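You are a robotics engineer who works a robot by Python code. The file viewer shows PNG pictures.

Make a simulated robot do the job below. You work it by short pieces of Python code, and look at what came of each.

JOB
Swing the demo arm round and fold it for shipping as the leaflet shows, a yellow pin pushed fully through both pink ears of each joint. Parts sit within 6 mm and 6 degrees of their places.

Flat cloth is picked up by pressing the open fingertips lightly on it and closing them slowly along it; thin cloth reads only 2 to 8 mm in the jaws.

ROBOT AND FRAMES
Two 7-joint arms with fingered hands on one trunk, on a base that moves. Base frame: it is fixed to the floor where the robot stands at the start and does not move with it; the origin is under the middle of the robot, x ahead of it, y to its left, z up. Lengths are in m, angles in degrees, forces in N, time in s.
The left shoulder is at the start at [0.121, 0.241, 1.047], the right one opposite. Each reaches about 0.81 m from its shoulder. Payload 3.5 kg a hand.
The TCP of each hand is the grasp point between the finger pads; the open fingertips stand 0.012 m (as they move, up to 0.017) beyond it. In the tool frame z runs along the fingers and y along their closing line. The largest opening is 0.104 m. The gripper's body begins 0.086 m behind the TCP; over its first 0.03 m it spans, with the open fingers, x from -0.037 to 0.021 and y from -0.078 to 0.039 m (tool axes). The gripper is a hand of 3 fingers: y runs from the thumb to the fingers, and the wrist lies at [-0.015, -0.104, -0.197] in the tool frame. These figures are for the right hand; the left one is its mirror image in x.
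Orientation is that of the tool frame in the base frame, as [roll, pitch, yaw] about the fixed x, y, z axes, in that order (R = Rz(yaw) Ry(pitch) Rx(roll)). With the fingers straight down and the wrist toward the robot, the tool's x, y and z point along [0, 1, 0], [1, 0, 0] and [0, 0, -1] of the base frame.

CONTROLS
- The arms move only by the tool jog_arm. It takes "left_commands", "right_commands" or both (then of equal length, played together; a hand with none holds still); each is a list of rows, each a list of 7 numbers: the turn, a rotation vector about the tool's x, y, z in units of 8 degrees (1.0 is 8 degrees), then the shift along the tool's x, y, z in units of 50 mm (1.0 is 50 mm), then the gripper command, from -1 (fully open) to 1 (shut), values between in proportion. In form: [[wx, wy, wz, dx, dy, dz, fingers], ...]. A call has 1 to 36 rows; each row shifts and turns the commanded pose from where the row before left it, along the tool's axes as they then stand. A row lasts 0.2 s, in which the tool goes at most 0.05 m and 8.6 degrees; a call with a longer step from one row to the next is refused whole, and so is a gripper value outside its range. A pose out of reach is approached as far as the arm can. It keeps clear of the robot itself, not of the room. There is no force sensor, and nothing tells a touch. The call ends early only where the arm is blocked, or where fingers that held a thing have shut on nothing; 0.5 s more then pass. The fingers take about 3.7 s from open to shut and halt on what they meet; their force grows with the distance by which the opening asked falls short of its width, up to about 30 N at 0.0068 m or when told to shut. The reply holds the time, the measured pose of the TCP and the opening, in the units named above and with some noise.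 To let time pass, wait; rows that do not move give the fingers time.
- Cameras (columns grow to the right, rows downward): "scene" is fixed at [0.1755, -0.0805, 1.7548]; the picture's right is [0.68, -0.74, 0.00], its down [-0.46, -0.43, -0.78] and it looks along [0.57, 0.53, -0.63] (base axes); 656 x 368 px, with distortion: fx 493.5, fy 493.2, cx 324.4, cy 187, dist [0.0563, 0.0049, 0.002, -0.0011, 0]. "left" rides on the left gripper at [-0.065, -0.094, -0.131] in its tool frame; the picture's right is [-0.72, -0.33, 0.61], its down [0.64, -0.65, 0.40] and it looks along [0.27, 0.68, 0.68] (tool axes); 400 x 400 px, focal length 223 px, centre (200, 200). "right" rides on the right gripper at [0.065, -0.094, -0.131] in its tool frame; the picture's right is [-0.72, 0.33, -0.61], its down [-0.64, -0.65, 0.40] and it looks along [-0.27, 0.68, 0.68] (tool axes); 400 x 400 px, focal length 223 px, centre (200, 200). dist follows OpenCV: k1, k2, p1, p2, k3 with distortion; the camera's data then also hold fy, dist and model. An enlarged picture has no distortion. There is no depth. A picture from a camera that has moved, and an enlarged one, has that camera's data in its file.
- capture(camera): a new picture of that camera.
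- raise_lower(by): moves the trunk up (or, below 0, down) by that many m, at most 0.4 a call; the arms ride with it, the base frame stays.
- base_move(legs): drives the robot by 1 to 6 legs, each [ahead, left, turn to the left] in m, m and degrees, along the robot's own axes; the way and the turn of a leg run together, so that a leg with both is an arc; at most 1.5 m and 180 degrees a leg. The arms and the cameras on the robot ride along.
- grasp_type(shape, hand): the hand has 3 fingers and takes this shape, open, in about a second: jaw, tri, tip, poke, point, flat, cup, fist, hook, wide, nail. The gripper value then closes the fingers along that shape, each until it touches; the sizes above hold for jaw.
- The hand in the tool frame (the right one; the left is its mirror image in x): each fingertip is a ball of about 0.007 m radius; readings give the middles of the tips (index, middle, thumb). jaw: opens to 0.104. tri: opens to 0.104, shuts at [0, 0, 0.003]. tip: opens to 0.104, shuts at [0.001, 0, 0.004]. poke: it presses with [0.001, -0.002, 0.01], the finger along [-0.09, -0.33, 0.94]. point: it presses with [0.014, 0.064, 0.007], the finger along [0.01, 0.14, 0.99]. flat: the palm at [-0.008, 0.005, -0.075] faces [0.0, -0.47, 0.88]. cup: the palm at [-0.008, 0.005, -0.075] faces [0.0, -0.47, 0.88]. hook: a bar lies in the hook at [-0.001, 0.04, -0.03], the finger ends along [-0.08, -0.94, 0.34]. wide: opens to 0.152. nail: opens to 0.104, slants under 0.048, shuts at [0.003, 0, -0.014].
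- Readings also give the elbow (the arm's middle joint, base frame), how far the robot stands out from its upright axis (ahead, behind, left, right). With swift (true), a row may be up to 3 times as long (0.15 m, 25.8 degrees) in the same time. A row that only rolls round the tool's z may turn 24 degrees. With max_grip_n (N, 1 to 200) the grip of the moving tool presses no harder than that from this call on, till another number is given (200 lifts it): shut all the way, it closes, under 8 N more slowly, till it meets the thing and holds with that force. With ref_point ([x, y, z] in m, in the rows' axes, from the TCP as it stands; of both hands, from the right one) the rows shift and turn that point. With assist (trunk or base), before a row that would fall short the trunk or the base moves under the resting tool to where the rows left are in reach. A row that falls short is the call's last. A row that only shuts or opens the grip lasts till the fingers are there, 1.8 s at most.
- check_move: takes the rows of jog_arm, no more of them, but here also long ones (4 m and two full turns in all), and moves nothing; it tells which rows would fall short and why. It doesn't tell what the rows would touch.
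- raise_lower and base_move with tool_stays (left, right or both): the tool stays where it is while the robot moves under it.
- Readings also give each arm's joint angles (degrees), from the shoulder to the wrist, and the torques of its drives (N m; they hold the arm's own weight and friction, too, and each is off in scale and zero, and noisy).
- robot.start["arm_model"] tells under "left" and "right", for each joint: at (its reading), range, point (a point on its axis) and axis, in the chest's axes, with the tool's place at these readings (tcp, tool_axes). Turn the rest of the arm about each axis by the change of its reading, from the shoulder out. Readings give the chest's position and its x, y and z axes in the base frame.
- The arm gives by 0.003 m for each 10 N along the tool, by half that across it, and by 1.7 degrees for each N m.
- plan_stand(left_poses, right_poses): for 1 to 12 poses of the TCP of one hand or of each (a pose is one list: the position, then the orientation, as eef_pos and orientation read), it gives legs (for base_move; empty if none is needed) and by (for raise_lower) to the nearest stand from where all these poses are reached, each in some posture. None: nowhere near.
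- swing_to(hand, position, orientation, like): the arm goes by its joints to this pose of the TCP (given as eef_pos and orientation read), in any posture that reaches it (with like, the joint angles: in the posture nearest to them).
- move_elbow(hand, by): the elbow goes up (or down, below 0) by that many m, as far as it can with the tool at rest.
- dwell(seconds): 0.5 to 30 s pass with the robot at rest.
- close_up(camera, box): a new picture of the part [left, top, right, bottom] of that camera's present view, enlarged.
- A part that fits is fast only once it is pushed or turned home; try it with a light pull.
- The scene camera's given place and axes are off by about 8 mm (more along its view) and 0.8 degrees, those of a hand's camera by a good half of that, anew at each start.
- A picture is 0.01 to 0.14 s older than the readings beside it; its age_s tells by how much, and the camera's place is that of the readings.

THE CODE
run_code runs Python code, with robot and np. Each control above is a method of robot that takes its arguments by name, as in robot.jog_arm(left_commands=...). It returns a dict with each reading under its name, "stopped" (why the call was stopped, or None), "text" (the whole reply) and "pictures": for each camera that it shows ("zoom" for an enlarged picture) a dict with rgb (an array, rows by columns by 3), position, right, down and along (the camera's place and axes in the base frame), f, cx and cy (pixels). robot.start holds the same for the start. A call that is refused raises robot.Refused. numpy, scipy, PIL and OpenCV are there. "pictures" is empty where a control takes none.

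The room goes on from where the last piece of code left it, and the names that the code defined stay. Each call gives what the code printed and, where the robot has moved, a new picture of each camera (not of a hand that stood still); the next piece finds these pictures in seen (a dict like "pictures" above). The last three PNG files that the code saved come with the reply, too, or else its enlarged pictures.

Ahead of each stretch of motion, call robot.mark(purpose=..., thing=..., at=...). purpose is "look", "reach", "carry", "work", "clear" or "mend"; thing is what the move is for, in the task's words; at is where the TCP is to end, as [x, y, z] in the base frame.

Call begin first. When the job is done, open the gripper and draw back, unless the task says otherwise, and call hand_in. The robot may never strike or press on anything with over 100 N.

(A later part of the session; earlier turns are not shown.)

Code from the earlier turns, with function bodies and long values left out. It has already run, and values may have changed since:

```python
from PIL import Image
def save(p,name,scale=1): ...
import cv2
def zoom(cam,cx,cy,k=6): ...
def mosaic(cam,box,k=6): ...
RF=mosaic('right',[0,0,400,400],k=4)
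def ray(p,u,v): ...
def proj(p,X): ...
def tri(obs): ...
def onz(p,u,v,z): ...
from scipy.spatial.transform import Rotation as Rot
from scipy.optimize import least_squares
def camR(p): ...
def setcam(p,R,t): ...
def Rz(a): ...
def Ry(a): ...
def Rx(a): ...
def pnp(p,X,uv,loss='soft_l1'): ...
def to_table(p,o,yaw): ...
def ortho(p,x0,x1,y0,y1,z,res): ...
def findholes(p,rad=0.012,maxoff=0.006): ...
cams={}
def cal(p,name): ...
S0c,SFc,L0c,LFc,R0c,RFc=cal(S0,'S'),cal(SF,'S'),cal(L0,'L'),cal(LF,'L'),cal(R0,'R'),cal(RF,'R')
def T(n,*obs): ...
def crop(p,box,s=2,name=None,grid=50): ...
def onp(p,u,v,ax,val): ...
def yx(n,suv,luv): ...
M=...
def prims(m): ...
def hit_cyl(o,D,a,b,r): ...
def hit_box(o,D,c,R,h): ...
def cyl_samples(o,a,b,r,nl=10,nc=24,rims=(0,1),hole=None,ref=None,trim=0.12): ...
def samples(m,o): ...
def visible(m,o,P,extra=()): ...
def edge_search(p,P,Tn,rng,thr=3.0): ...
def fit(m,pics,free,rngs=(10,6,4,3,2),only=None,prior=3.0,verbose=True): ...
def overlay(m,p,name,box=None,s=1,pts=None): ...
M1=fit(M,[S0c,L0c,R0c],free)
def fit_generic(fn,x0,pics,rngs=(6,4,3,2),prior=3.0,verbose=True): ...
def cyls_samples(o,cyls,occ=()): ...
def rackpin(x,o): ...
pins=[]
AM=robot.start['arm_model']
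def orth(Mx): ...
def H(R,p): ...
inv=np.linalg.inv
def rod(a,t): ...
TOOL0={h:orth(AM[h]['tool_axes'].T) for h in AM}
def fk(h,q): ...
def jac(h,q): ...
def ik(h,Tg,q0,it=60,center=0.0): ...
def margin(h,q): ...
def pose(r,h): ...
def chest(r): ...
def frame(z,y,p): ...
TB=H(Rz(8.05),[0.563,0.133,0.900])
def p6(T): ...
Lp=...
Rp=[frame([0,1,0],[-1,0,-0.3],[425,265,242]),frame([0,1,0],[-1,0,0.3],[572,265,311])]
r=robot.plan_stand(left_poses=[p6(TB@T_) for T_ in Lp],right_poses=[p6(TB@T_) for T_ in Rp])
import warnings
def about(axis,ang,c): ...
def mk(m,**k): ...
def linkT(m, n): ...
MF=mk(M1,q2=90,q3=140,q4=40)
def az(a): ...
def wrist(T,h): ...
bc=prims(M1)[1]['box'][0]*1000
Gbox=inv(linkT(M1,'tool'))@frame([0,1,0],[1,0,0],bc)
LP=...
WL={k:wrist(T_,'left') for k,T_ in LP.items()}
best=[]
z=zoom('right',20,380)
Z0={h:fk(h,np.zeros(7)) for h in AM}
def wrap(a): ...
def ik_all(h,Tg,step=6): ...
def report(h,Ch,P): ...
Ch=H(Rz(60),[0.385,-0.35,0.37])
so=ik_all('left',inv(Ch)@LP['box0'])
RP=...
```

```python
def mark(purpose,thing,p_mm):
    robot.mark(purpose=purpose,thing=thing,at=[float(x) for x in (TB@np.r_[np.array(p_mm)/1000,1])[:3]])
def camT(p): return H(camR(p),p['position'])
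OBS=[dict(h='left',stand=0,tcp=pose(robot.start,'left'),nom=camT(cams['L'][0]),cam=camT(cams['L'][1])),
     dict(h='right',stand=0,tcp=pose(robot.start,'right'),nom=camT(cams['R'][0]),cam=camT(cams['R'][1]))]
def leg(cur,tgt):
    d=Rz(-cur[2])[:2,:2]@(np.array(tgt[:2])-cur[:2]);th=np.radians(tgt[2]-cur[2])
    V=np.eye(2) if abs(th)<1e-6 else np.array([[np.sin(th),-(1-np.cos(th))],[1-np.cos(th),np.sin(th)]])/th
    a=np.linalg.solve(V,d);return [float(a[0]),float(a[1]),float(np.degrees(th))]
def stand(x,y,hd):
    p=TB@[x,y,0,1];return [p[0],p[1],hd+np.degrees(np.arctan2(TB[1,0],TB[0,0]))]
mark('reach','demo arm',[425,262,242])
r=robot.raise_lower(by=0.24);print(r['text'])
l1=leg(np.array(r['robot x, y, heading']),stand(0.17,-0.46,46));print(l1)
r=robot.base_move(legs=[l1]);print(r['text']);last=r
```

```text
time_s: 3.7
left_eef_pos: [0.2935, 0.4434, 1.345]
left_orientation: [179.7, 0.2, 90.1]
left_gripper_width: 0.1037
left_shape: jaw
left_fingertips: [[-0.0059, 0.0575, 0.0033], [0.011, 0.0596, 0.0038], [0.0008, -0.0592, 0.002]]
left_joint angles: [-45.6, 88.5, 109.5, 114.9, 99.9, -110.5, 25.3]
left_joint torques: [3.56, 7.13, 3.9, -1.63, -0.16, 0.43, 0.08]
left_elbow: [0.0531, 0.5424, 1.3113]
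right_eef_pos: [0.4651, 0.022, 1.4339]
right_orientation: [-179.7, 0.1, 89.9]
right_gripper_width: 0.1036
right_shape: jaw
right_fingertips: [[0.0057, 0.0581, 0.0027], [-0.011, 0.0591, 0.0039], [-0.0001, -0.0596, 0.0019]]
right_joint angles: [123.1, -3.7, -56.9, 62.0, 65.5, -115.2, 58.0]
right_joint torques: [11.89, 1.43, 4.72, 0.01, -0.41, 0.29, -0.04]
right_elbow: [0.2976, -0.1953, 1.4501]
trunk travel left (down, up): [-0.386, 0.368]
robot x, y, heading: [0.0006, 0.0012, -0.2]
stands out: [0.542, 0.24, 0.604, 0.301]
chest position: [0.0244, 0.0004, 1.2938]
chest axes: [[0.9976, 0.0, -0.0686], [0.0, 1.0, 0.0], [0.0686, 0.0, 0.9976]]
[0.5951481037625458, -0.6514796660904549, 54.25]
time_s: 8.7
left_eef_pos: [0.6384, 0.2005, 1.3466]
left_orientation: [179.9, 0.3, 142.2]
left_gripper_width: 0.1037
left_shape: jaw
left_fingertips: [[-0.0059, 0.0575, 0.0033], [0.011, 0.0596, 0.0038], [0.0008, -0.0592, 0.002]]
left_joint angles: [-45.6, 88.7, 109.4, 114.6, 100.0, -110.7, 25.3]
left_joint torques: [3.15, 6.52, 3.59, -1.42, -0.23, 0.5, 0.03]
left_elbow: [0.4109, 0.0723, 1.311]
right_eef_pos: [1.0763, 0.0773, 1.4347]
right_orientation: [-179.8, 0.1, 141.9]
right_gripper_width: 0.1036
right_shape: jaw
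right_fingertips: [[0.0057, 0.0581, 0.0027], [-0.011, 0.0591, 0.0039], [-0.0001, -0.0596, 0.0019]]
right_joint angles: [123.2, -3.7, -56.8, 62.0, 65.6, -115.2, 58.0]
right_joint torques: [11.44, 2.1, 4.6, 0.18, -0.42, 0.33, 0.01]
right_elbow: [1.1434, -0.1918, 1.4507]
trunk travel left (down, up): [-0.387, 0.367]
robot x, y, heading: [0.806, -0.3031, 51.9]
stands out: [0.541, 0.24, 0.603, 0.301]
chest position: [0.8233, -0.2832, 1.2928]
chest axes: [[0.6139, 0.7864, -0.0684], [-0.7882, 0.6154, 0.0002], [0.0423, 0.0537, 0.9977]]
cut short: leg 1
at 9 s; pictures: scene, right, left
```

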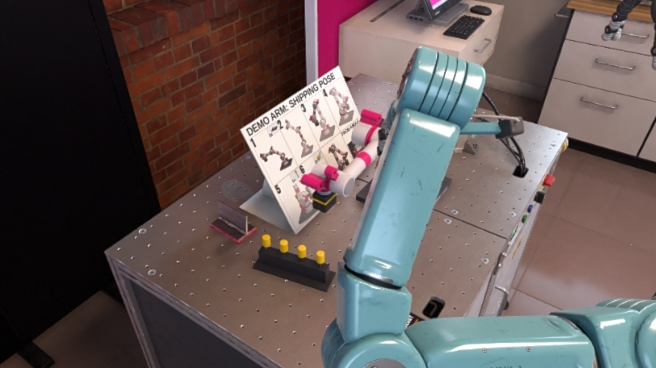

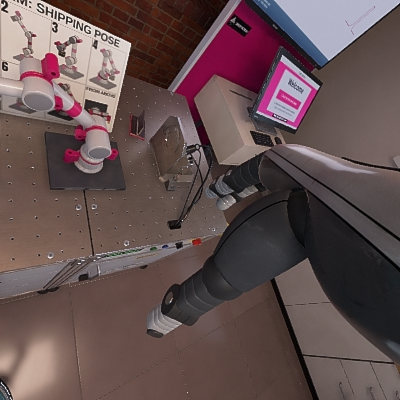

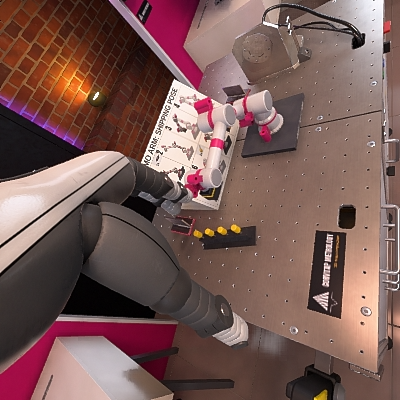

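```python
print({k:v for k,v in r.items() if k in('stopped','cut short')})
LF1=mosaic('left',[0,0,400,400],k=4);RF1=mosaic('right',[0,0,400,400],k=4)
save(LF1,'a.png');save(RF1,'b.png')
print(inv(TB)@[0.806,-0.3031,0,1])
```

```text
{'stopped': None, 'cut short': 'leg 1'}
[ 0.1795 -0.4658 -0.9     1.    ]
at 9 s; pictures: a.png, b.png
```

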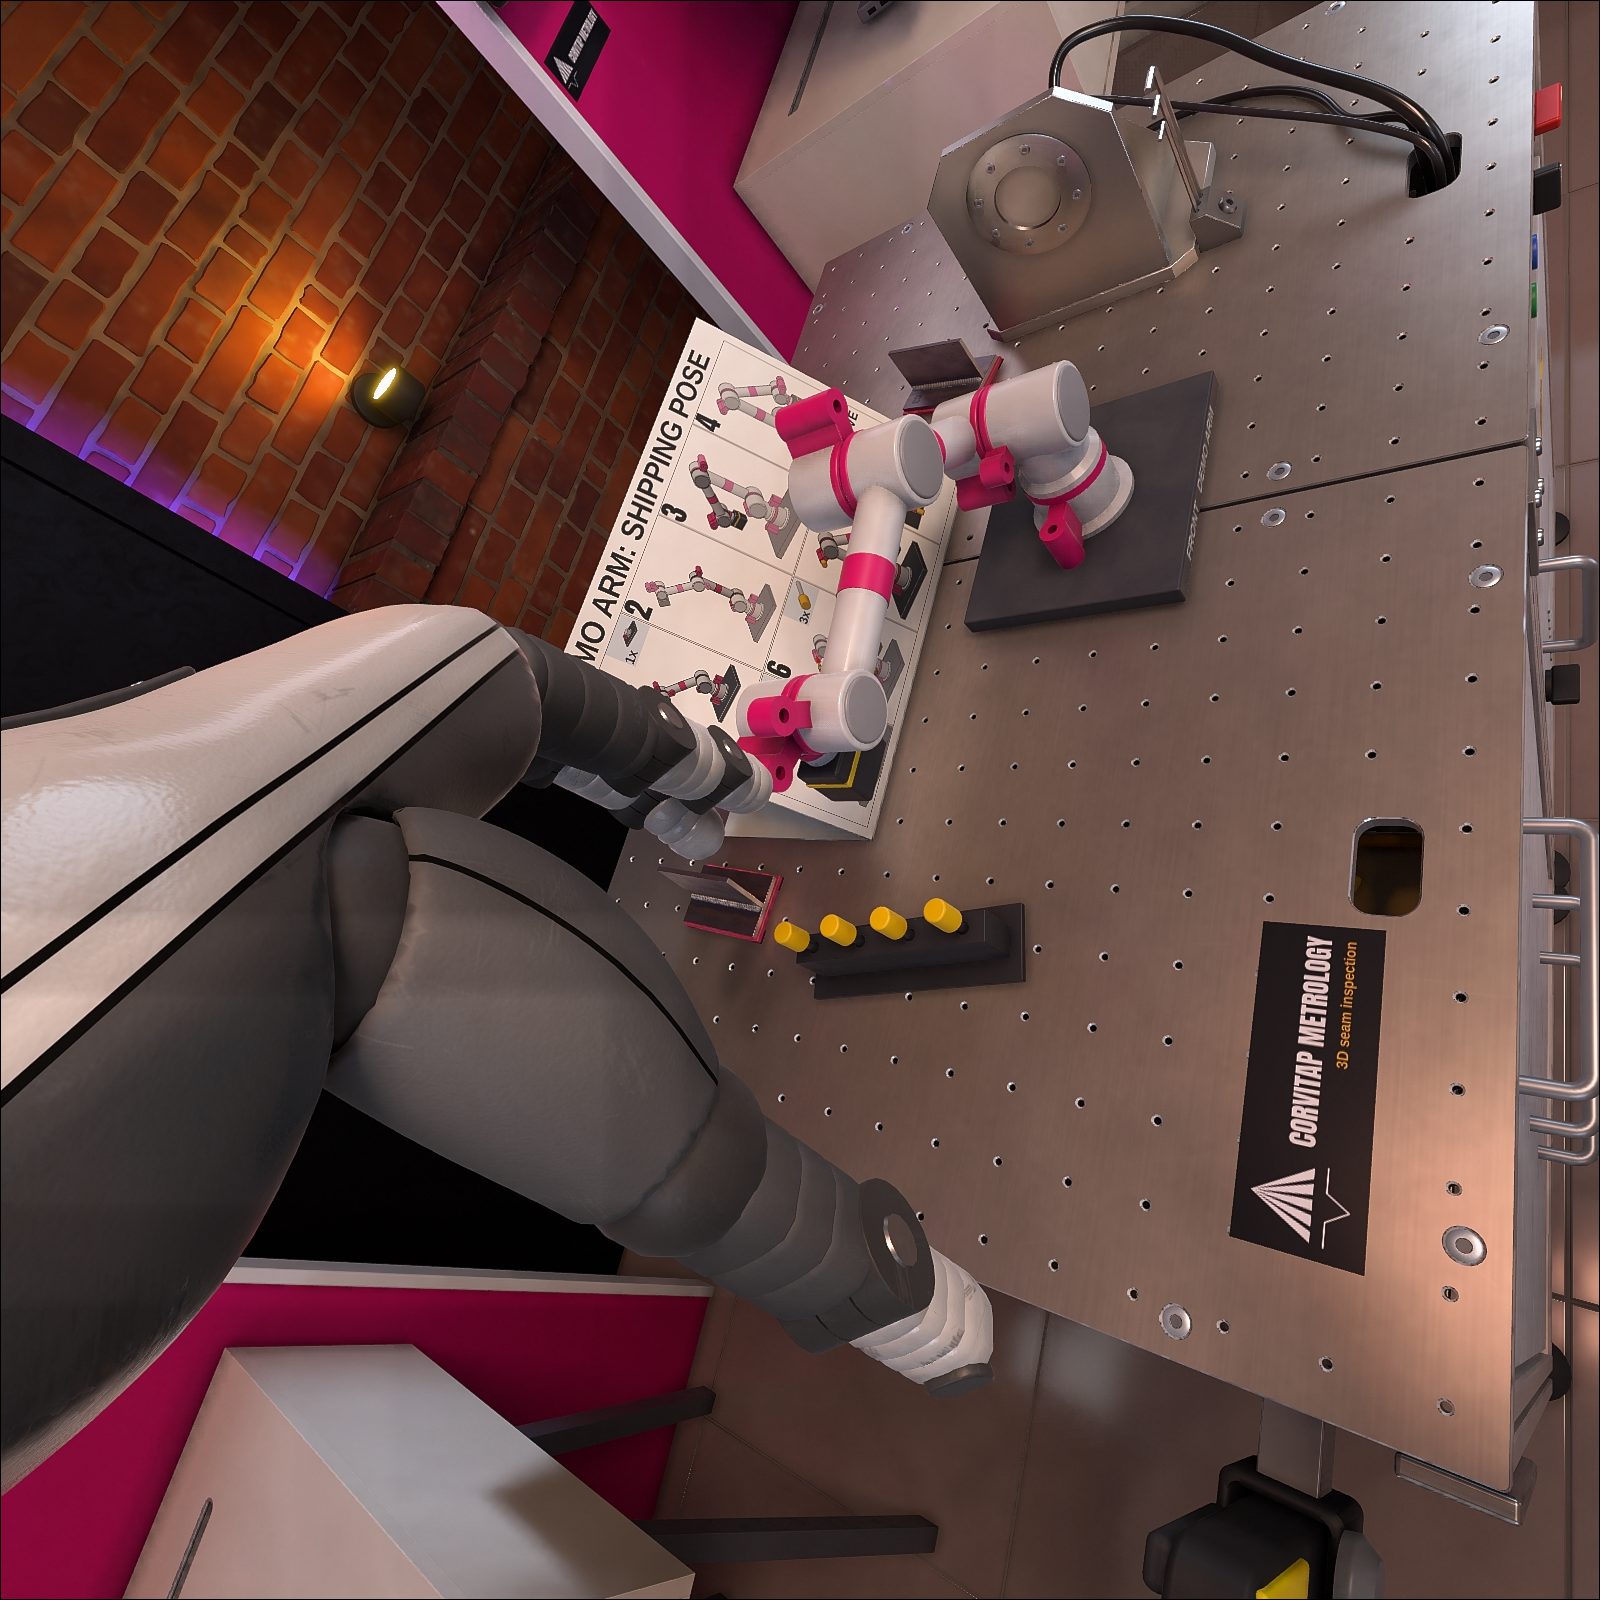

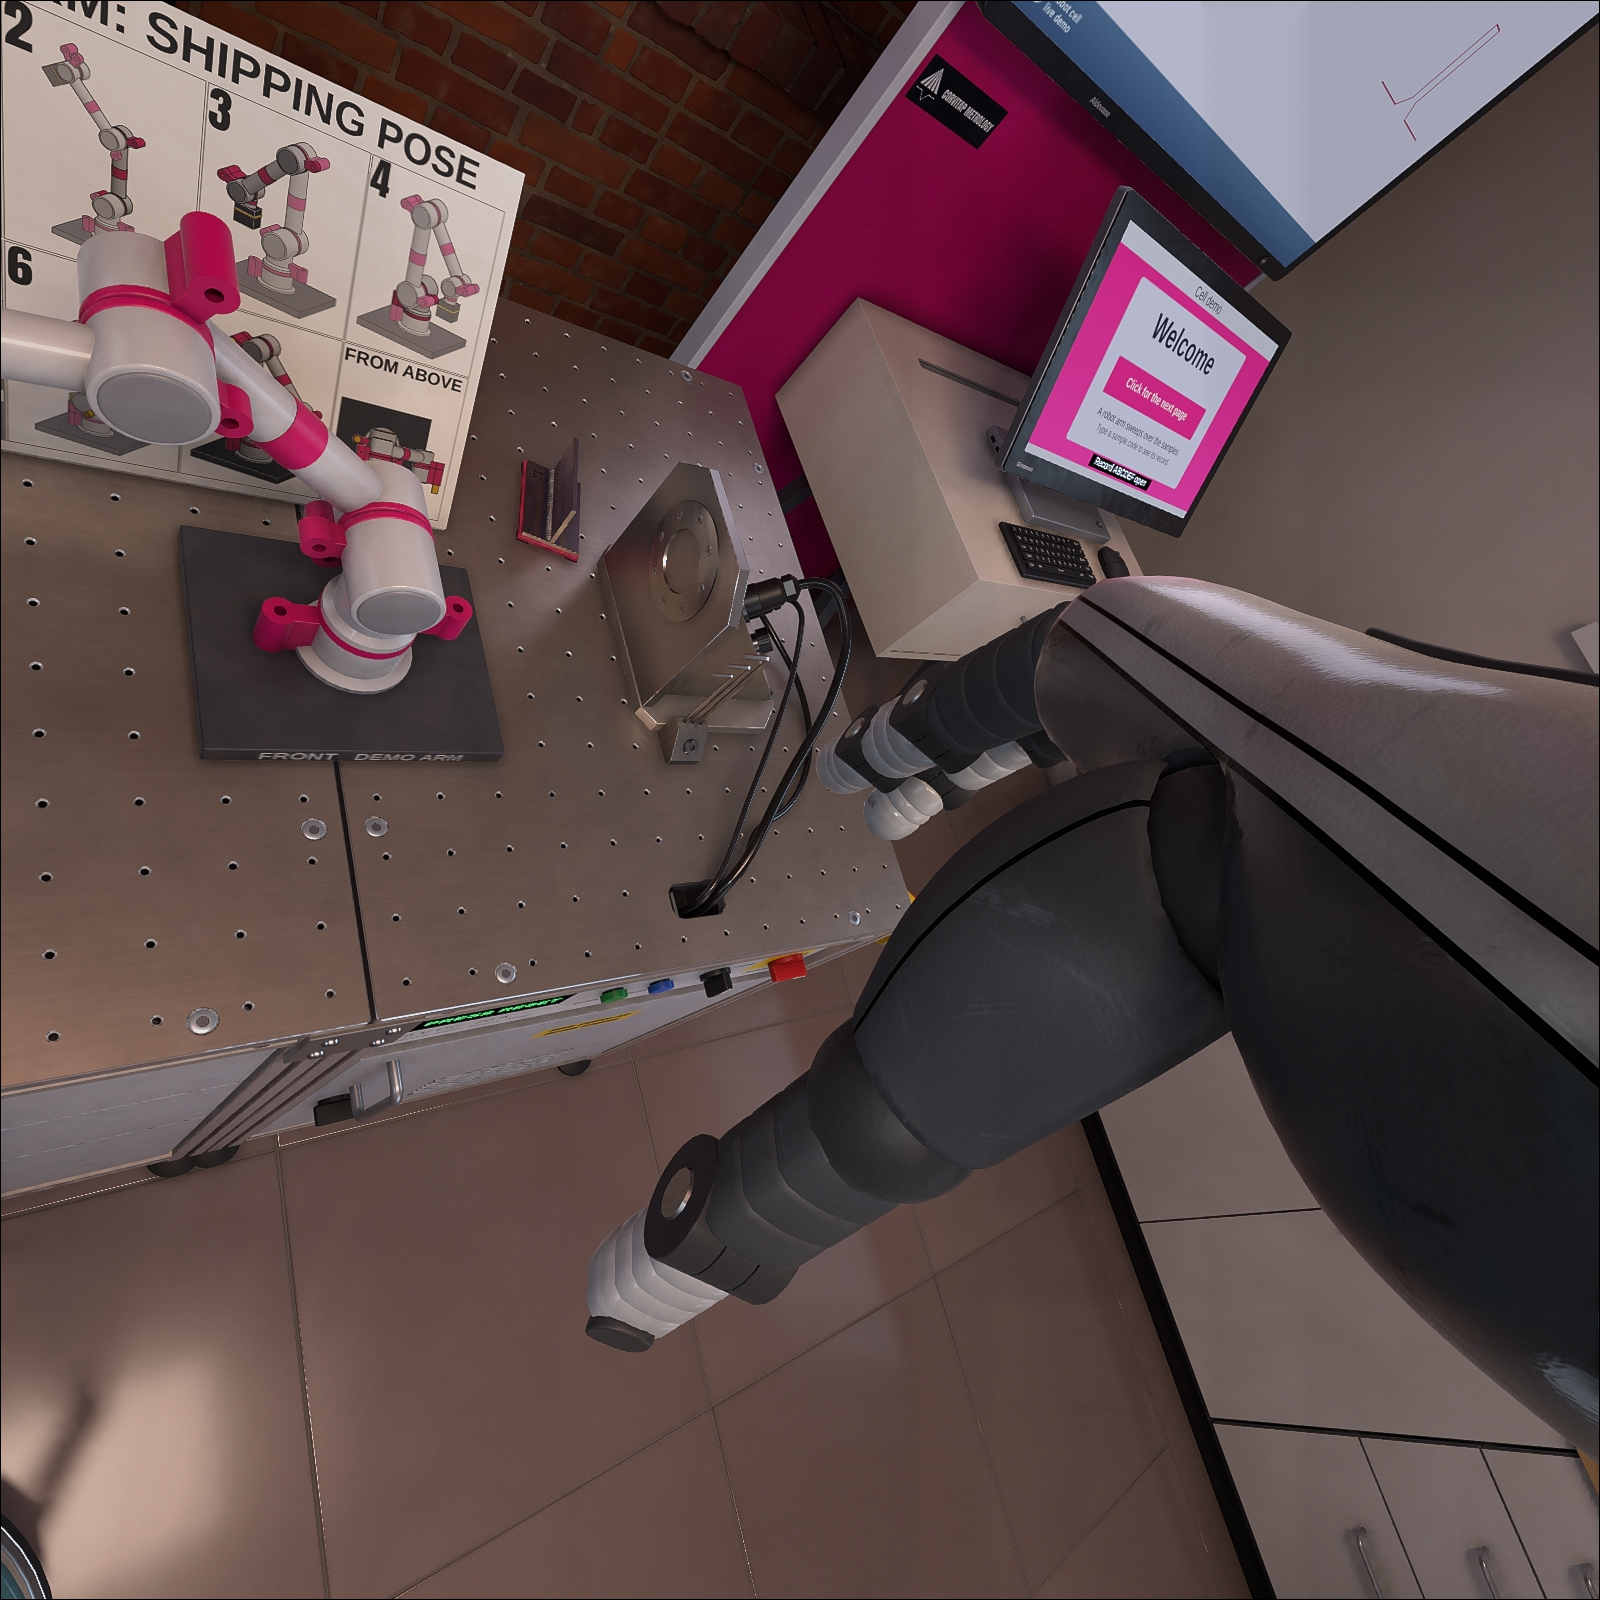

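```python
def coarse(q,span=22):
    c=q['position']
    x0,x1,y0,y1=-0.04,1.14,-0.04,0.76
    im,X,Y=ortho(q,x0,x1,y0,y1,0,0.001);g=im.astype(np.float32).mean(2)+5
    bg=cv2.medianBlur(g.clip(0,255).astype(np.uint8),15).astype(np.float32)+1
    e=np.minimum(abs(g-bg)/bg,0.4);e=cv2.GaussianBlur(e,(0,0),2.5)-cv2.GaussianBlur(e,(0,0),6)
    e*=((np.stack([X,Y,0*X],-1)-c)@q['along']>0.05)
    G=np.array([(i*48,j*48) for i in range(24) for j in range(16)],float);best=(-1,)
    for a in np.arange(-1.5,1.6,0.5):
        Gr=(G-c[:2]*1000)@Rz(a)[:2,:2].T+c[:2]*1000
        for dx in range(-span,span+1,2):
            for dy in range(-span,span+1,2):
                u=np.clip(Gr[:,0]+dx+40,0,e.shape[1]-1).astype(int);v=np.clip(760-Gr[:,1]-dy,0,e.shape[0]-1).astype(int)
                s=e[v,u].sum()
                if s>best[0]: best=(s,a,dx,dy)
    s,a,dx,dy=best
    Tq=inv(H(np.eye(3),[dx/1000,dy/1000,0])@about([0,0,1],a,c*1000))@camT(q)
    return setcam(q,Tq[:3,:3],Tq[:3,3]),best
def locate(p,Tguess,span=22,verbose=True):
    q=setcam(p,Tguess[:3,:3],Tguess[:3,3])
    b=None
    if span: q,b=coarse(q,span)
    for it in range(3):
        Hs=findholes(q)
        if len(Hs)<6: print('few holes',len(Hs));return None
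        q,e=pnp(q,Hs[:,:3],Hs[:,3:5])
        k=e<max(1.2,2.5*np.median(e));Hs=Hs[k];q,e=pnp(q,Hs[:,:3],Hs[:,3:5])
    if verbose: print('locate',b,len(Hs),np.median(e).round(2),q['position'])
    q['holes']=Hs
    return q
LF1c=locate(LF1,inv(TB)@camT(LF1));RF1c=locate(RF1,inv(TB)@camT(RF1))
OBS+=[dict(h='left',stand=1,tcp=pose(last,'left'),nom=camT(LF1),cam=camT(LF1c)),dict(h='right',stand=1,tcp=pose(last,'right'),nom=camT(RF1),cam=camT(RF1c))]
def d6(T): return np.r_[T[:3,3]*1000,Rot.from_matrix(T[:3,:3]).as_rotvec(degrees=True)].round(2)
for o in OBS: print(o['h'],d6(inv(o['tcp'])@o['nom']),d6(o['nom']@inv(o['cam'])))
free=[k for k in M if k not in('bz','ySf','yEf','yWf')]
M2=fit(mk(M1,zB1=90),[S0c,L0c,R0c,LF1c,RF1c],free,rngs=(6,4,3,2))
overlay(M2,RF1c,'a.png',s=2.5);overlay(M2,LF1c,'b.png',s=2.5);
```

```text
locate (np.float32(8.072695), np.float64(0.0), 16, 2) 147 0.38 [ 0.0537 -0.0498  0.5732]
locate (np.float32(4.1581726), np.float64(-1.0), -10, 6) 102 0.52 [ 0.4097 -0.1377  0.6583]
left [ -64.2   -94.1  -131.7   -38.87  -47.93 -134.37] [560.14 145.94 896.22   0.16  -0.51   8.19]
right [  66.4   -93.27 -131.16  -38.87   47.95  134.34] [573.39 128.31 898.43   0.1   -0.75   7.64]
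left [ -66.93  -92.03 -130.91  -38.86  -47.66 -134.27] [576.11 132.71 904.63   0.39  -0.24   8.19]
right [  65.49  -93.29 -131.39  -38.79   47.89  134.41] [546.13 131.57 906.52   0.32  -0.28   7.52]
{'bx': 572.43, 'by': 263.97, 'zs': 119.2, 'L1': 192.54, 'L2': 162.72, 'q1': -0.02, 'q2': 140.17, 'q3': 45.16, 'q4': 85.06, 'rS': 30.76, 'rE': 26.8, 'rW': 23.07, 'rU': 18.06, 'rF': 15.34, 'yA': 28.83, 'yB': 29.51, 'yb': 71.77, 'yU': 51.77, 'yF': 9.05, 'ys': 11.33, 'eS': 45.06, 'eE': 45.0, 'eW': 44.56, 'eB': 57.56, 're': 11.03, 'rh': 3.92, 'aS0': 179.92, 'aS1': 89.52, 'aE0': -80.8, 'aE1': 139.23, 'aW0': -65.09, 'aW1': -104.83, 'aB0': 180.09, 'aB1': -0.57, 'zB0': 57.15, 'zB1': 90.23, 'rb': 33.6, 'bw': 21.82, 'bd': 17.22, 'b0': 39.69, 'b1': 80.6, 'rn': 15.55, 'yT': 50.94} n 1785 med 0.29
at 9 s; pictures: a.png, b.png
```

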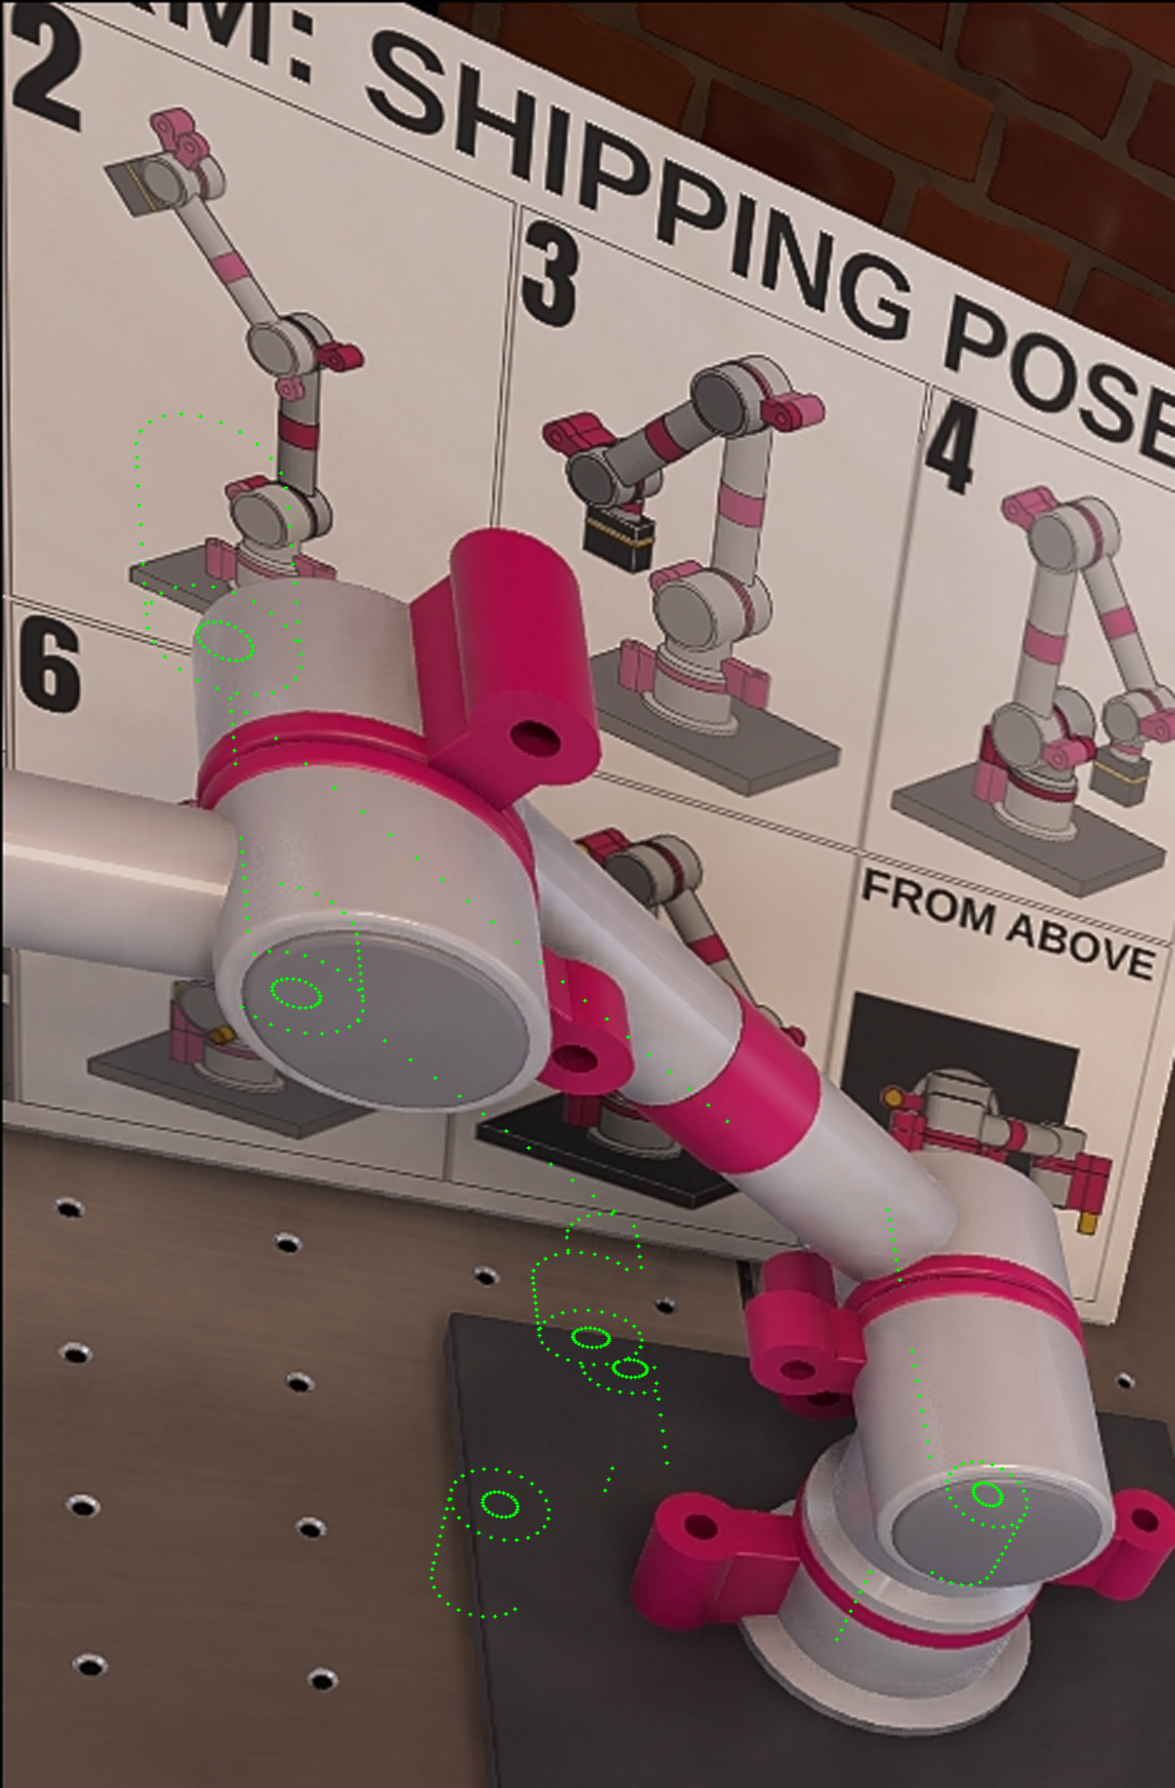

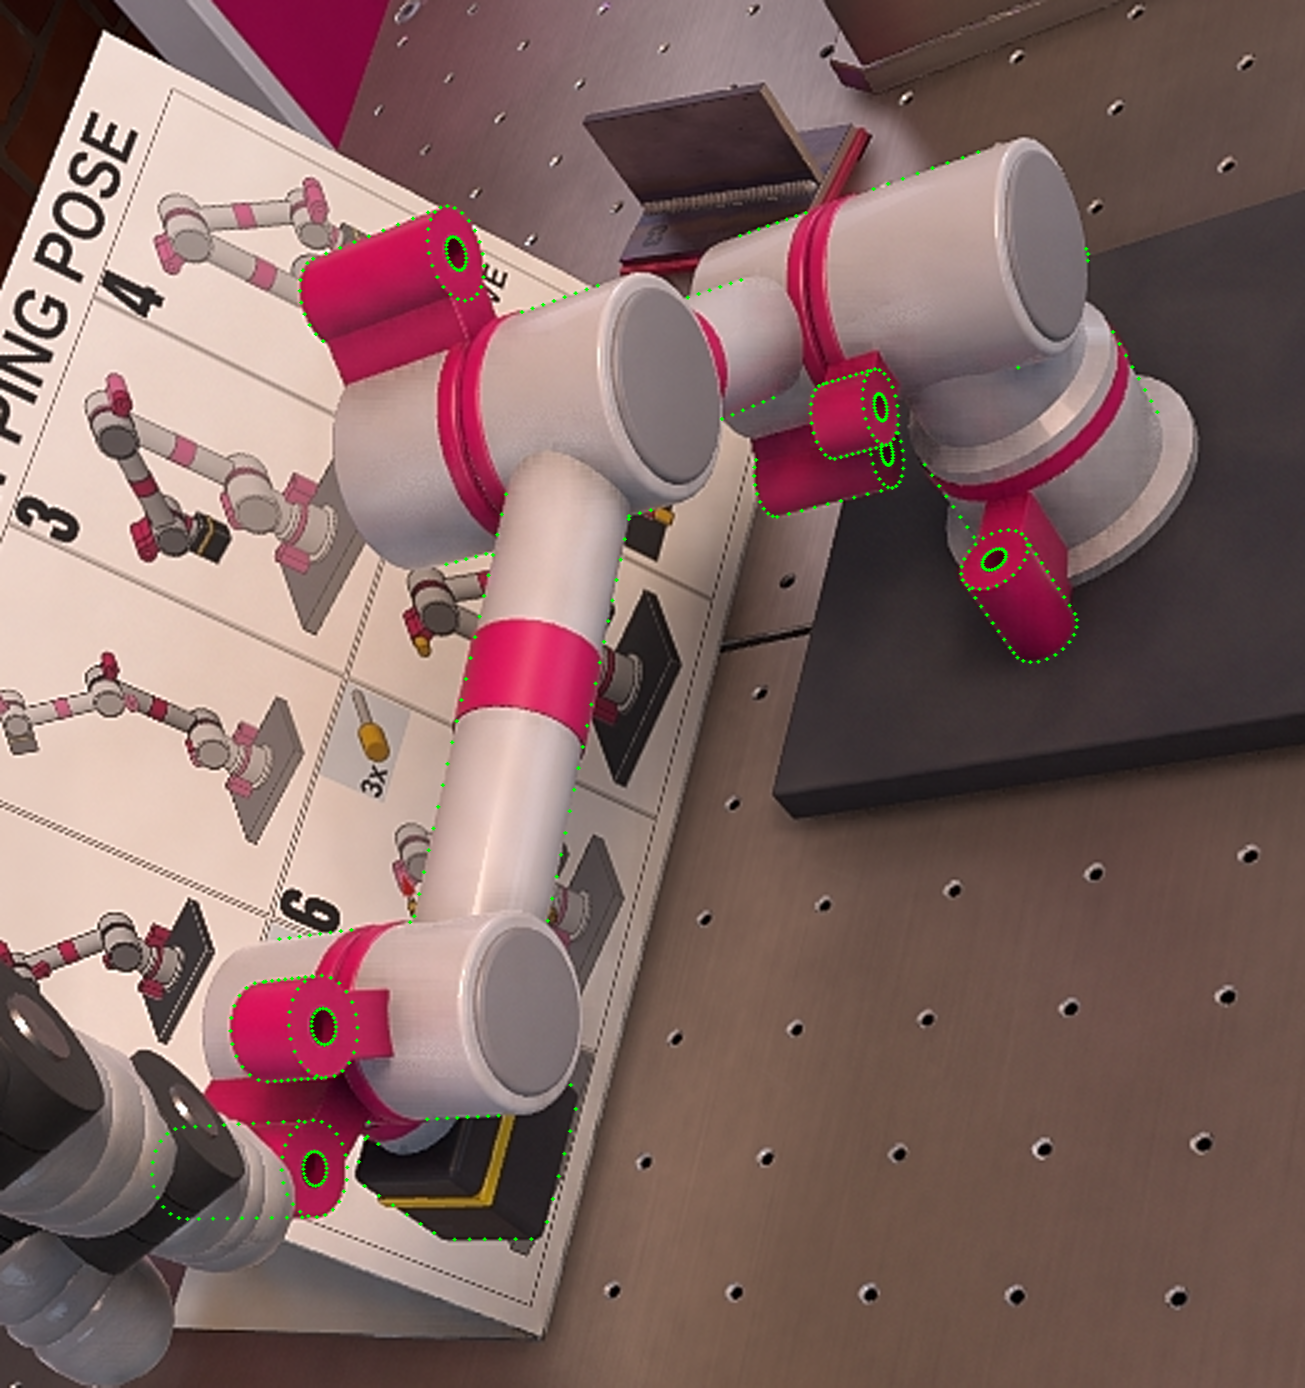

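```python
RF1c=locate(RF1,H(np.eye(3),[-0.048,0,0])@camT(RF1c),span=0)
OBS[-1]['cam']=camT(RF1c)
M2=fit(mk(M1,zB1=90),[S0c,L0c,R0c,LF1c,RF1c],['zB1','aB1','aE1','rU','yU'],rngs=(14,8,4))
M2=fit(M2,[S0c,L0c,R0c,LF1c,RF1c],free,rngs=(4,3,2))
overlay(M2,RF1c,'a.png',s=2.5)
def x6(x): return H(Rot.from_rotvec(x[3:6],degrees=True).as_matrix(),np.array(x[:3])/1000)
XN={'left':x6([-65,-93.6,-131.2,-38.85,-47.92,-134.36]),'right':x6([65,-93.6,-131.2,-38.85,47.92,134.36])}
TB0=TB.copy()
def calib(verbose=True):
    global TB,XE,SC,TBS
    st=sorted({o['stand'] for o in OBS})
    def un(x):
        XE={'left':x6(x[6:12]),'right':x6(x[12:18])};XE={h:H(XE[h][:3,:3]@XN[h][:3,:3],XN[h][:3,3]+XE[h][:3,3]) for h in XE}
        return {s:TB0@x6(x[:6])@x6([x[19+3*i],x[20+3*i],0,0,0,x[21+3*i]]) for i,s in enumerate(st)},XE,1+x[18]/1000
    def res(x):
        TBS,XE,sc=un(x);out=[]
        for o in OBS:
            c=o['cam'].copy();c[:3,3]=(c[:3,3]-[.45,.2,.2])*sc+[.45,.2,.2]
            E=inv(o['tcp'])@TBS[o['stand']]@c@inv(XE[o['h']]);out.append(np.r_[E[:3,3]*1000,Rot.from_matrix(E[:3,:3]).as_rotvec(degrees=True)])
        return np.array(out)
    sg=np.r_[30,30,30,.05,.05,2,4,4,4,.5,.5,.5,4,4,4,.5,.5,.5,3,np.tile([1,1,.1],len(st))]
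    s=least_squares(lambda x:np.r_[(res(x)/[.6,.6,.6,.13,.13,.13]).ravel(),x/sg],np.zeros(len(sg)),loss='soft_l1',f_scale=2)
    TBS,XE,SC=un(s.x);TB=TBS[st[-1]]
    if verbose: print(s.x.round(2));print(np.sqrt(np.diag(inv(s.jac.T@s.jac))).round(2));print(res(s.x).round(2)[-8:]);print(d6(TB))
calib()
def handcam(p,h): return setcam(p,XE[h][:3,:3],XE[h][:3,3])
def drawtips(p,tips,name,box=None,s=1):
    q=crop(p,box,s) if box else p
    im=q['rgb'].copy()
    for t in np.array(tips):
        v=t-q['position'];d=np.linalg.norm(v);v/=d;a=np.cross(v,[0.3,.5,.1]);a/=np.linalg.norm(a);b=np.cross(v,a)
        th=np.linspace(0,6.283,40)[:,None]
        for u,w in proj(q,t+0.007*(np.cos(th)*a+np.sin(th)*b)): cv2.circle(im,(int(u),int(w)),1,(0,255,0),-1)
    Image.fromarray(im).save(name)
drawtips(handcam(LF1,'left'),last['left_fingertips'],'b.png',box=(500,600,1100,1450),s=1.5)
```

```text
locate None 102 0.53 [ 0.3617 -0.1377  0.6583]
{'zB1': 86.42, 'aB1': -0.08, 'aE1': 138.92, 'rU': 18.25, 'yU': 50.14} n 2124 med 0.5
{'bx': 571.85, 'by': 263.79, 'zs': 119.45, 'L1': 191.34, 'L2': 163.16, 'q1': -0.04, 'q2': 140.12, 'q3': 45.07, 'q4': 85.22, 'rS': 30.83, 'rE': 27.01, 'rW': 23.07, 'rU': 18.32, 'rF': 15.35, 'yA': 28.8, 'yB': 29.58, 'yb': 71.78, 'yU': 50.13, 'yF': 9.2, 'ys': 11.33, 'eS': 44.85, 'eE': 45.0, 'eW': 44.54, 'eB': 57.45, 're': 11.05, 'rh': 3.92, 'aS0': 179.95, 'aS1': 90.04, 'aE0': -79.99, 'aE1': 139.16, 'aW0': -64.96, 'aW1': -104.84, 'aB0': 180.09, 'aB1': -0.23, 'zB0': 57.36, 'zB1': 86.85, 'rb': 33.56, 'bw': 21.81, 'bd': 17.18, 'b0': 39.69, 'b1': 80.64, 'rn': 15.57, 'yT': 50.97} n 2133 med 0.28
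[ 28.18   4.55 -11.52  -0.01  -0.14  -0.03  -2.1    1.54   0.6    0.42  -0.12   0.2    1.52  -3.42  -0.84   0.46  -0.11  -0.42  40.59   0.08  -0.07  -0.03
  -0.05   0.08   0.03]
[2.41 1.82 3.03 0.05 0.07 0.25 2.38 2.22 2.86 0.12 0.1  0.25 2.44 2.7  2.86 0.12 0.1  0.25 3.3  0.97 0.97 0.08 0.97 0.97 0.08]
[[-0.37 -0.19 -0.61 -0.08 -0.06 -0.01]
 [ 0.4   0.15 -0.58  0.11 -0.06  0.07]
 [ 0.32  0.22  0.63  0.12  0.06  0.02]
 [-0.36 -0.22  0.56 -0.09  0.04 -0.1 ]]
[590.2  141.52 888.48  -0.    -0.14   8.05]
at 9 s; pictures: a.png, b.png
```

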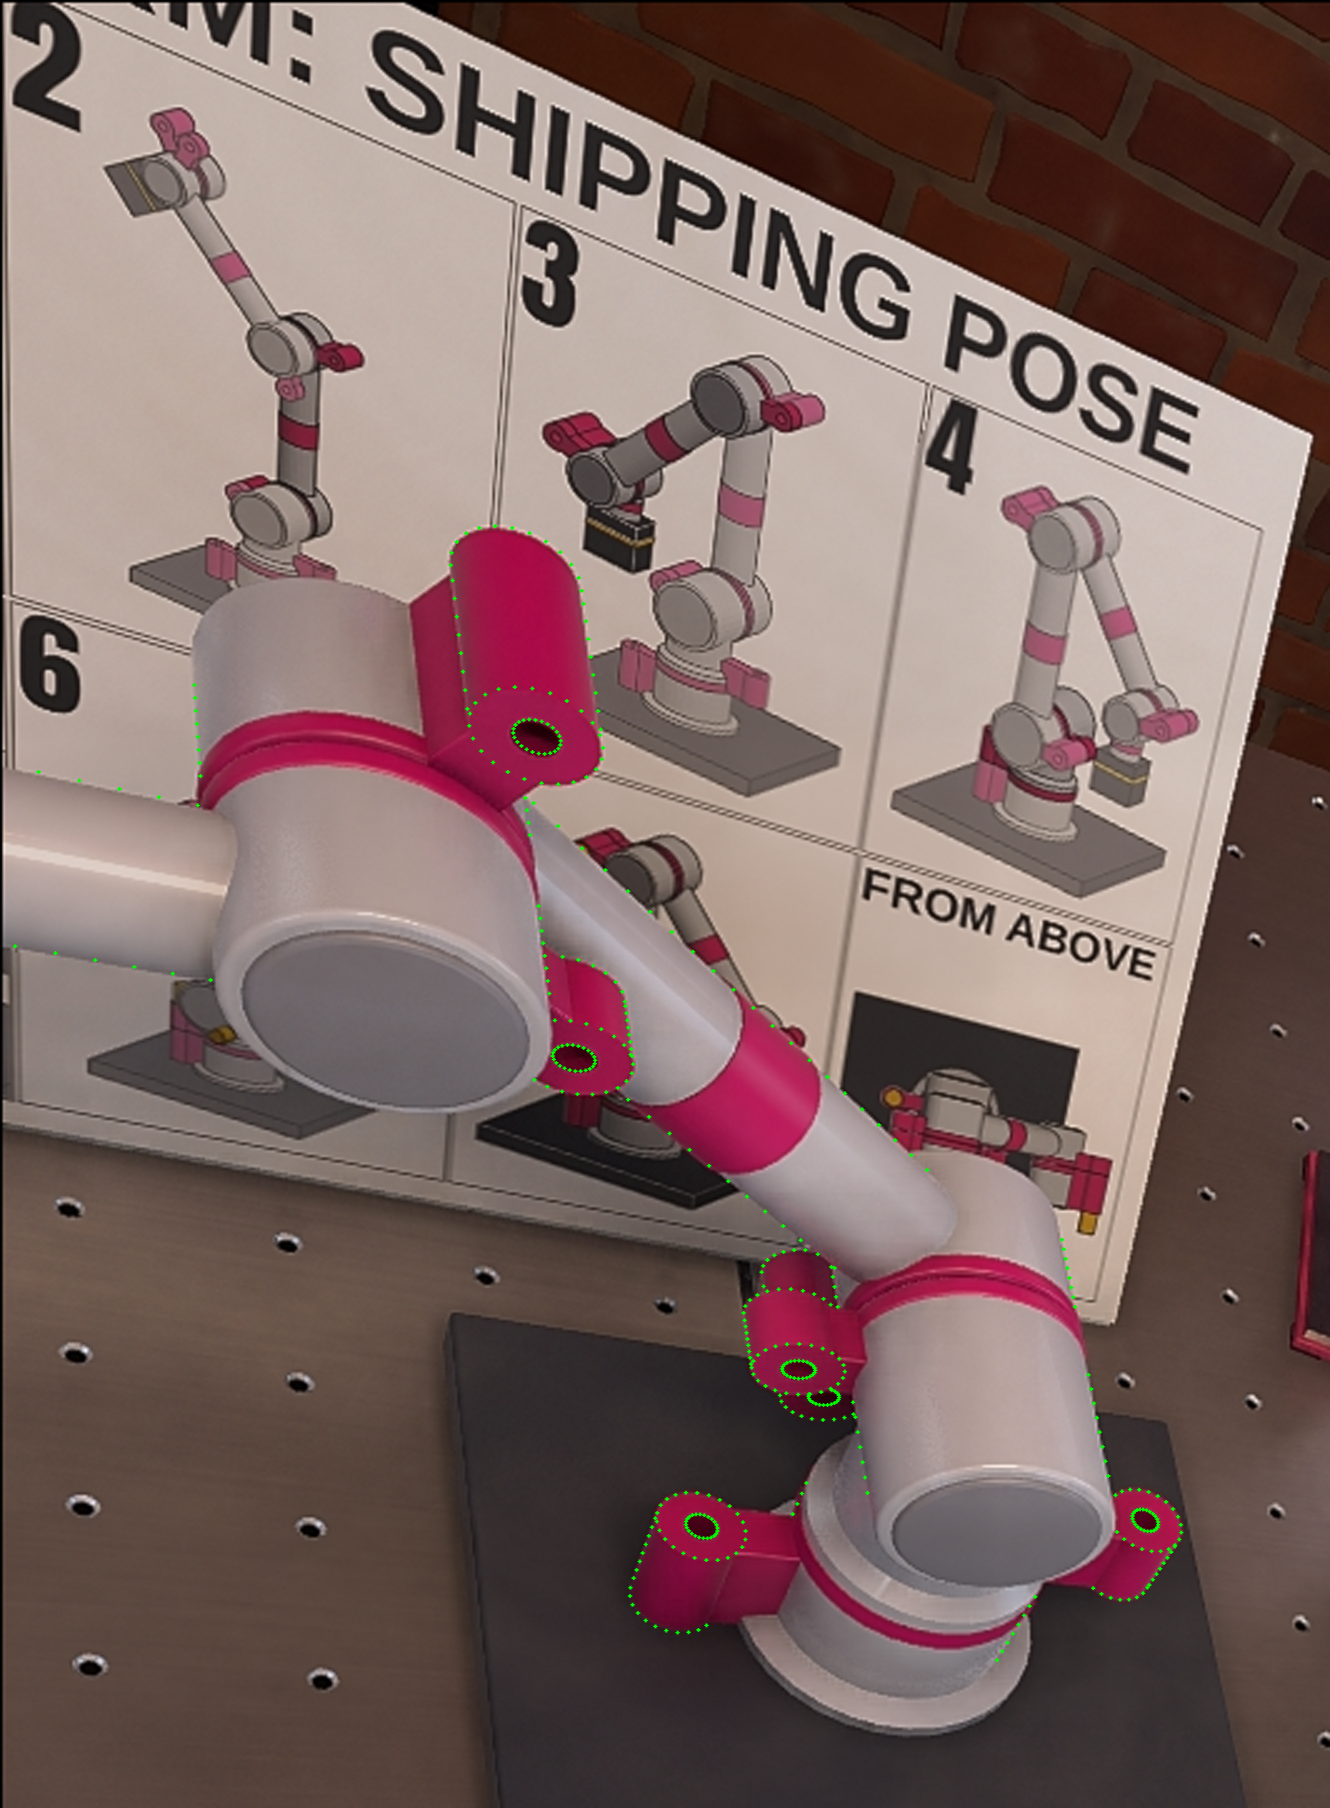

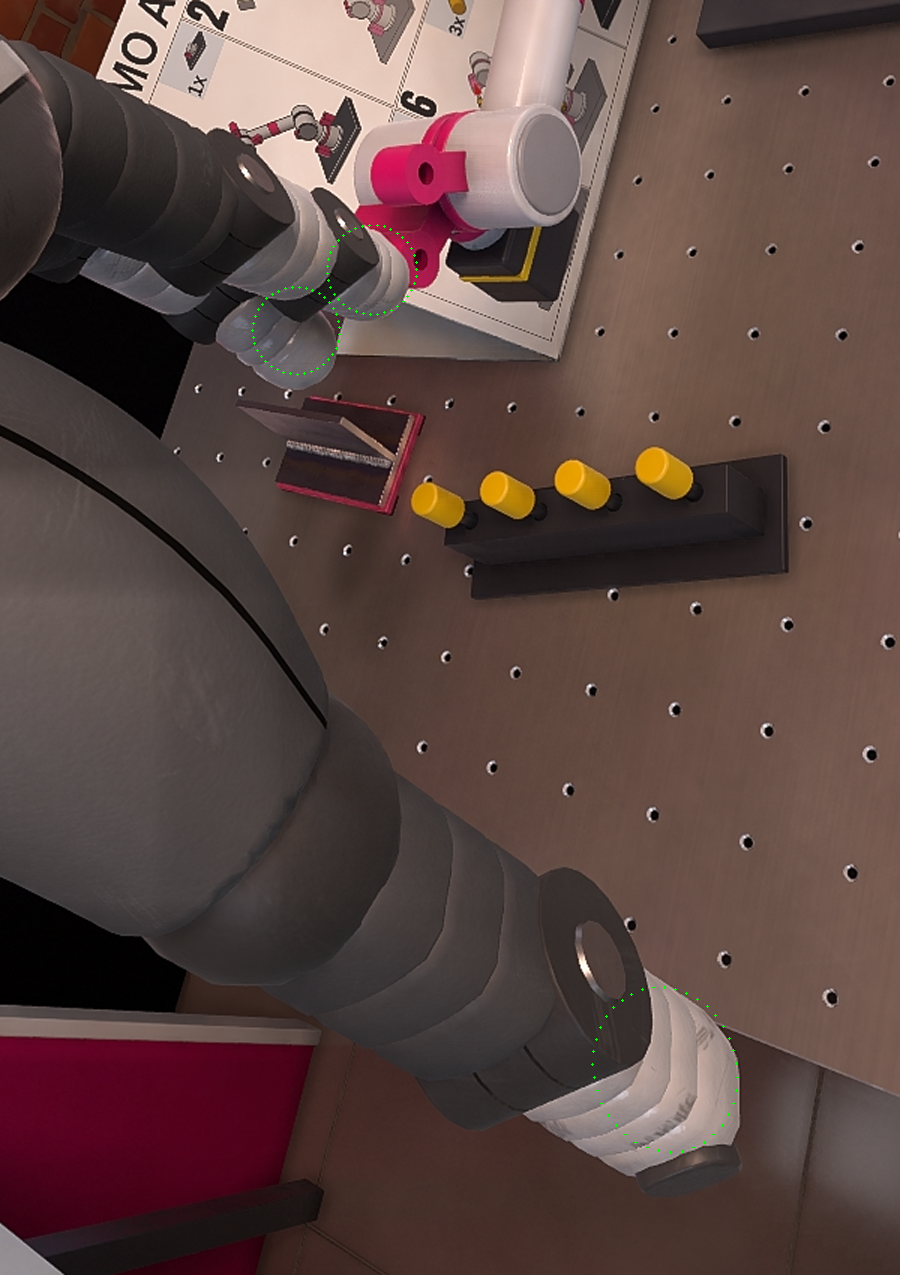

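```python
K_=50/48;PITCH=0.05
def rs(p): return setcam(p,camR(p),p['position']*K_)
S0c,SFc,L0c,LFc,R0c,RFc,LF1c,RF1c=[rs(p) for p in (S0c,SFc,L0c,LFc,R0c,RFc,LF1c,RF1c)]
SCAM=camT(S0c)
for o in OBS: o['cam']=o['cam'].copy();o['cam'][:3,3]*=K_
M3={k:(v if k[0] in 'qa' else v*K_) for k,v in M2.items()}
pins=[p*K_ for p in pins]
def coarse(q,span=22):
    c=q['position']
    im,X,Y=ortho(q,-0.04,1.19,-0.04,0.79,0,0.001);g=im.astype(np.float32).mean(2)+5
    bg=cv2.medianBlur(g.clip(0,255).astype(np.uint8),15).astype(np.float32)+1
    e=np.minimum(abs(g-bg)/bg,0.4);e=cv2.GaussianBlur(e,(0,0),2.5)-cv2.GaussianBlur(e,(0,0),6)
    e*=((np.stack([X,Y,0*X],-1)-c)@q['along']>0.05)
    G=np.array([(i*50,j*50) for i in range(24) for j in range(16)],float);best=(-1,)
    for a in np.arange(-1,1.1,0.5):
        Gr=(G-c[:2]*1000)@Rz(a)[:2,:2].T+c[:2]*1000
        for dx in range(-span,span+1,2):
            for dy in range(-span,span+1,2):
                u=np.clip(Gr[:,0]+dx+40,0,e.shape[1]-1).astype(int);v=np.clip(790-Gr[:,1]-dy,0,e.shape[0]-1).astype(int)
                s=e[v,u].sum()
                if s>best[0]: best=(float(s),float(a),dx,dy)
    s,a,dx,dy=best
    Tq=inv(H(np.eye(3),[dx/1000,dy/1000,0])@about([0,0,1],a,c*1000))@camT(q)
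    return setcam(q,Tq[:3,:3],Tq[:3,3]),best
calib()
print({k:round(float(v),2) for k,v in M3.items()})
for k in range(4):
    pins[k]=fit_generic(rackpin,[*pins[k][:2],56,86.4,8.85,4.0],[SFc,LF1c,L0c,R0c][:[4,3,3,2][k]])
MF=mk(M3,q2=90,q3=140.5,q4=40)
C,B=prims(mk(MF,q1=180))
for n in('eS1','eE0','eW1','eB1','hW1'): print(n,C[n][1]*1000)
print('robot now',inv(TB)@[0.806,-0.3031,1.2928,1])
for z in (0.15,0.25): print([ (inv(H(Rz(51.9),[0.806,-0.3031,0]))@np.r_[onz(RF1,*uv,z),1])[:2].round(3) for uv in [(0,1512),(30,1553),(52,1598)]], (onz(RF,2,1568,z))[:2],onz(RF,30,1599,z)[:2])
T('handle',(LF1c,(1590,835)),(RFc,(570,615)));T('handle2',(LF1c,(1590,1088)),(RFc,(482,757)));T('handle3',(LF1c,(1592,1158)),(RFc,(362,896)))
print(onz(LF1c,1572,1375,-0.88),onz(RF1c,170,1176,-0.88))
```

```text
[ 10.22  -4.51 -21.04  -0.01  -0.09  -0.04  -2.87   0.04   0.59   0.46  -0.11   0.21  -0.36  -4.29  -0.98   0.5   -0.09  -0.41   2.71   0.3   -0.18  -0.04
  -0.29   0.18   0.04]
[2.41 1.79 2.95 0.05 0.06 0.26 2.36 2.02 2.86 0.11 0.1  0.25 2.16 2.68 2.86 0.11 0.1  0.26 2.21 0.97 0.98 0.08 0.97 0.98 0.08]
[[-0.36 -0.24 -0.31 -0.08 -0.08 -0.01]
 [ 0.42  0.12 -0.38  0.12 -0.07  0.07]
 [ 0.29  0.24  0.32  0.11  0.08  0.02]
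 [-0.43 -0.2   0.36 -0.09  0.07 -0.1 ]]
[573.44 130.1  878.96  -0.    -0.09   8.04]
{'bx': 595.68, 'by': 274.78, 'bz': 0.0, 'zs': 124.43, 'L1': 199.31, 'L2': 169.96, 'q1': -0.04, 'q2': 140.12, 'q3': 45.07, 'q4': 85.22, 'rS': 32.12, 'rE': 28.14, 'rW': 24.03, 'rU': 19.08, 'rF': 15.99, 'ySf': -33.33, 'yEf': -12.5, 'yWf': -9.38, 'yA': 30.0, 'yB': 30.81, 'yb': 74.77, 'yU': 52.22, 'yF': 9.58, 'ys': 11.8, 'eS': 46.72, 'eE': 46.87, 'eW': 46.39, 'eB': 59.84, 're': 11.51, 'rh': 4.08, 'aS0': 179.95, 'aS1': 90.04, 'aE0': -79.99, 'aE1': 139.16, 'aW0': -64.96, 'aW1': -104.84, 'aB0': 180.09, 'aB1': -0.23, 'zB0': 59.75, 'zB1': 90.47, 'rb': 34.96, 'bw': 22.72, 'bd': 17.89, 'b0': 41.35, 'b1': 84.0, 'rn': 16.21, 'yT': 53.1}
[198.32 286.99  55.49  86.59   8.9    4.06] n 238 med 0.35
[188.58 330.88  55.06  86.74   8.86   4.36] n 204 med 0.28
[179.01 374.83  55.3   86.69   8.89   4.63] n 211 med 0.31
[169.26 418.57  63.97  86.93   8.92   4.47] n 166 med 0.23
eS1 [642.3972 200.0166 124.3936]
eE0 [549.5178 200.0166 331.8829]
eW1 [748.7299 200.0166 204.0828]
eB1 [535.8361 275.0259  90.4736]
hW1 [703.7819 200.0166 192.5946]
robot now [ 0.1703 -0.4615  0.4135  1.    ]
[array([ 0.248, -0.037]), array([ 0.23 , -0.086]), array([ 0.208, -0.131])] [ 0.2451 -0.0451] [ 0.2354 -0.0791]
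[array([ 0.256, -0.028]), array([ 0.24 , -0.074]), array([ 0.219, -0.116])] [ 0.2558 -0.0338] [ 0.2468 -0.065 ]
handle [ 353.0103  -53.0121 -139.5171] [1.4367 1.4367]
handle2 [ 187.9292  -54.5757 -149.6007] [1.0936 1.0936]
handle3 [ 186.0427  -55.0278 -475.4042] [0.1216 0.1216]
[-0.0052 -0.038  -0.88  ] [ 0.5451 -0.0326 -0.88  ]
at 9 s; pictures: none, as the robot has not moved
```

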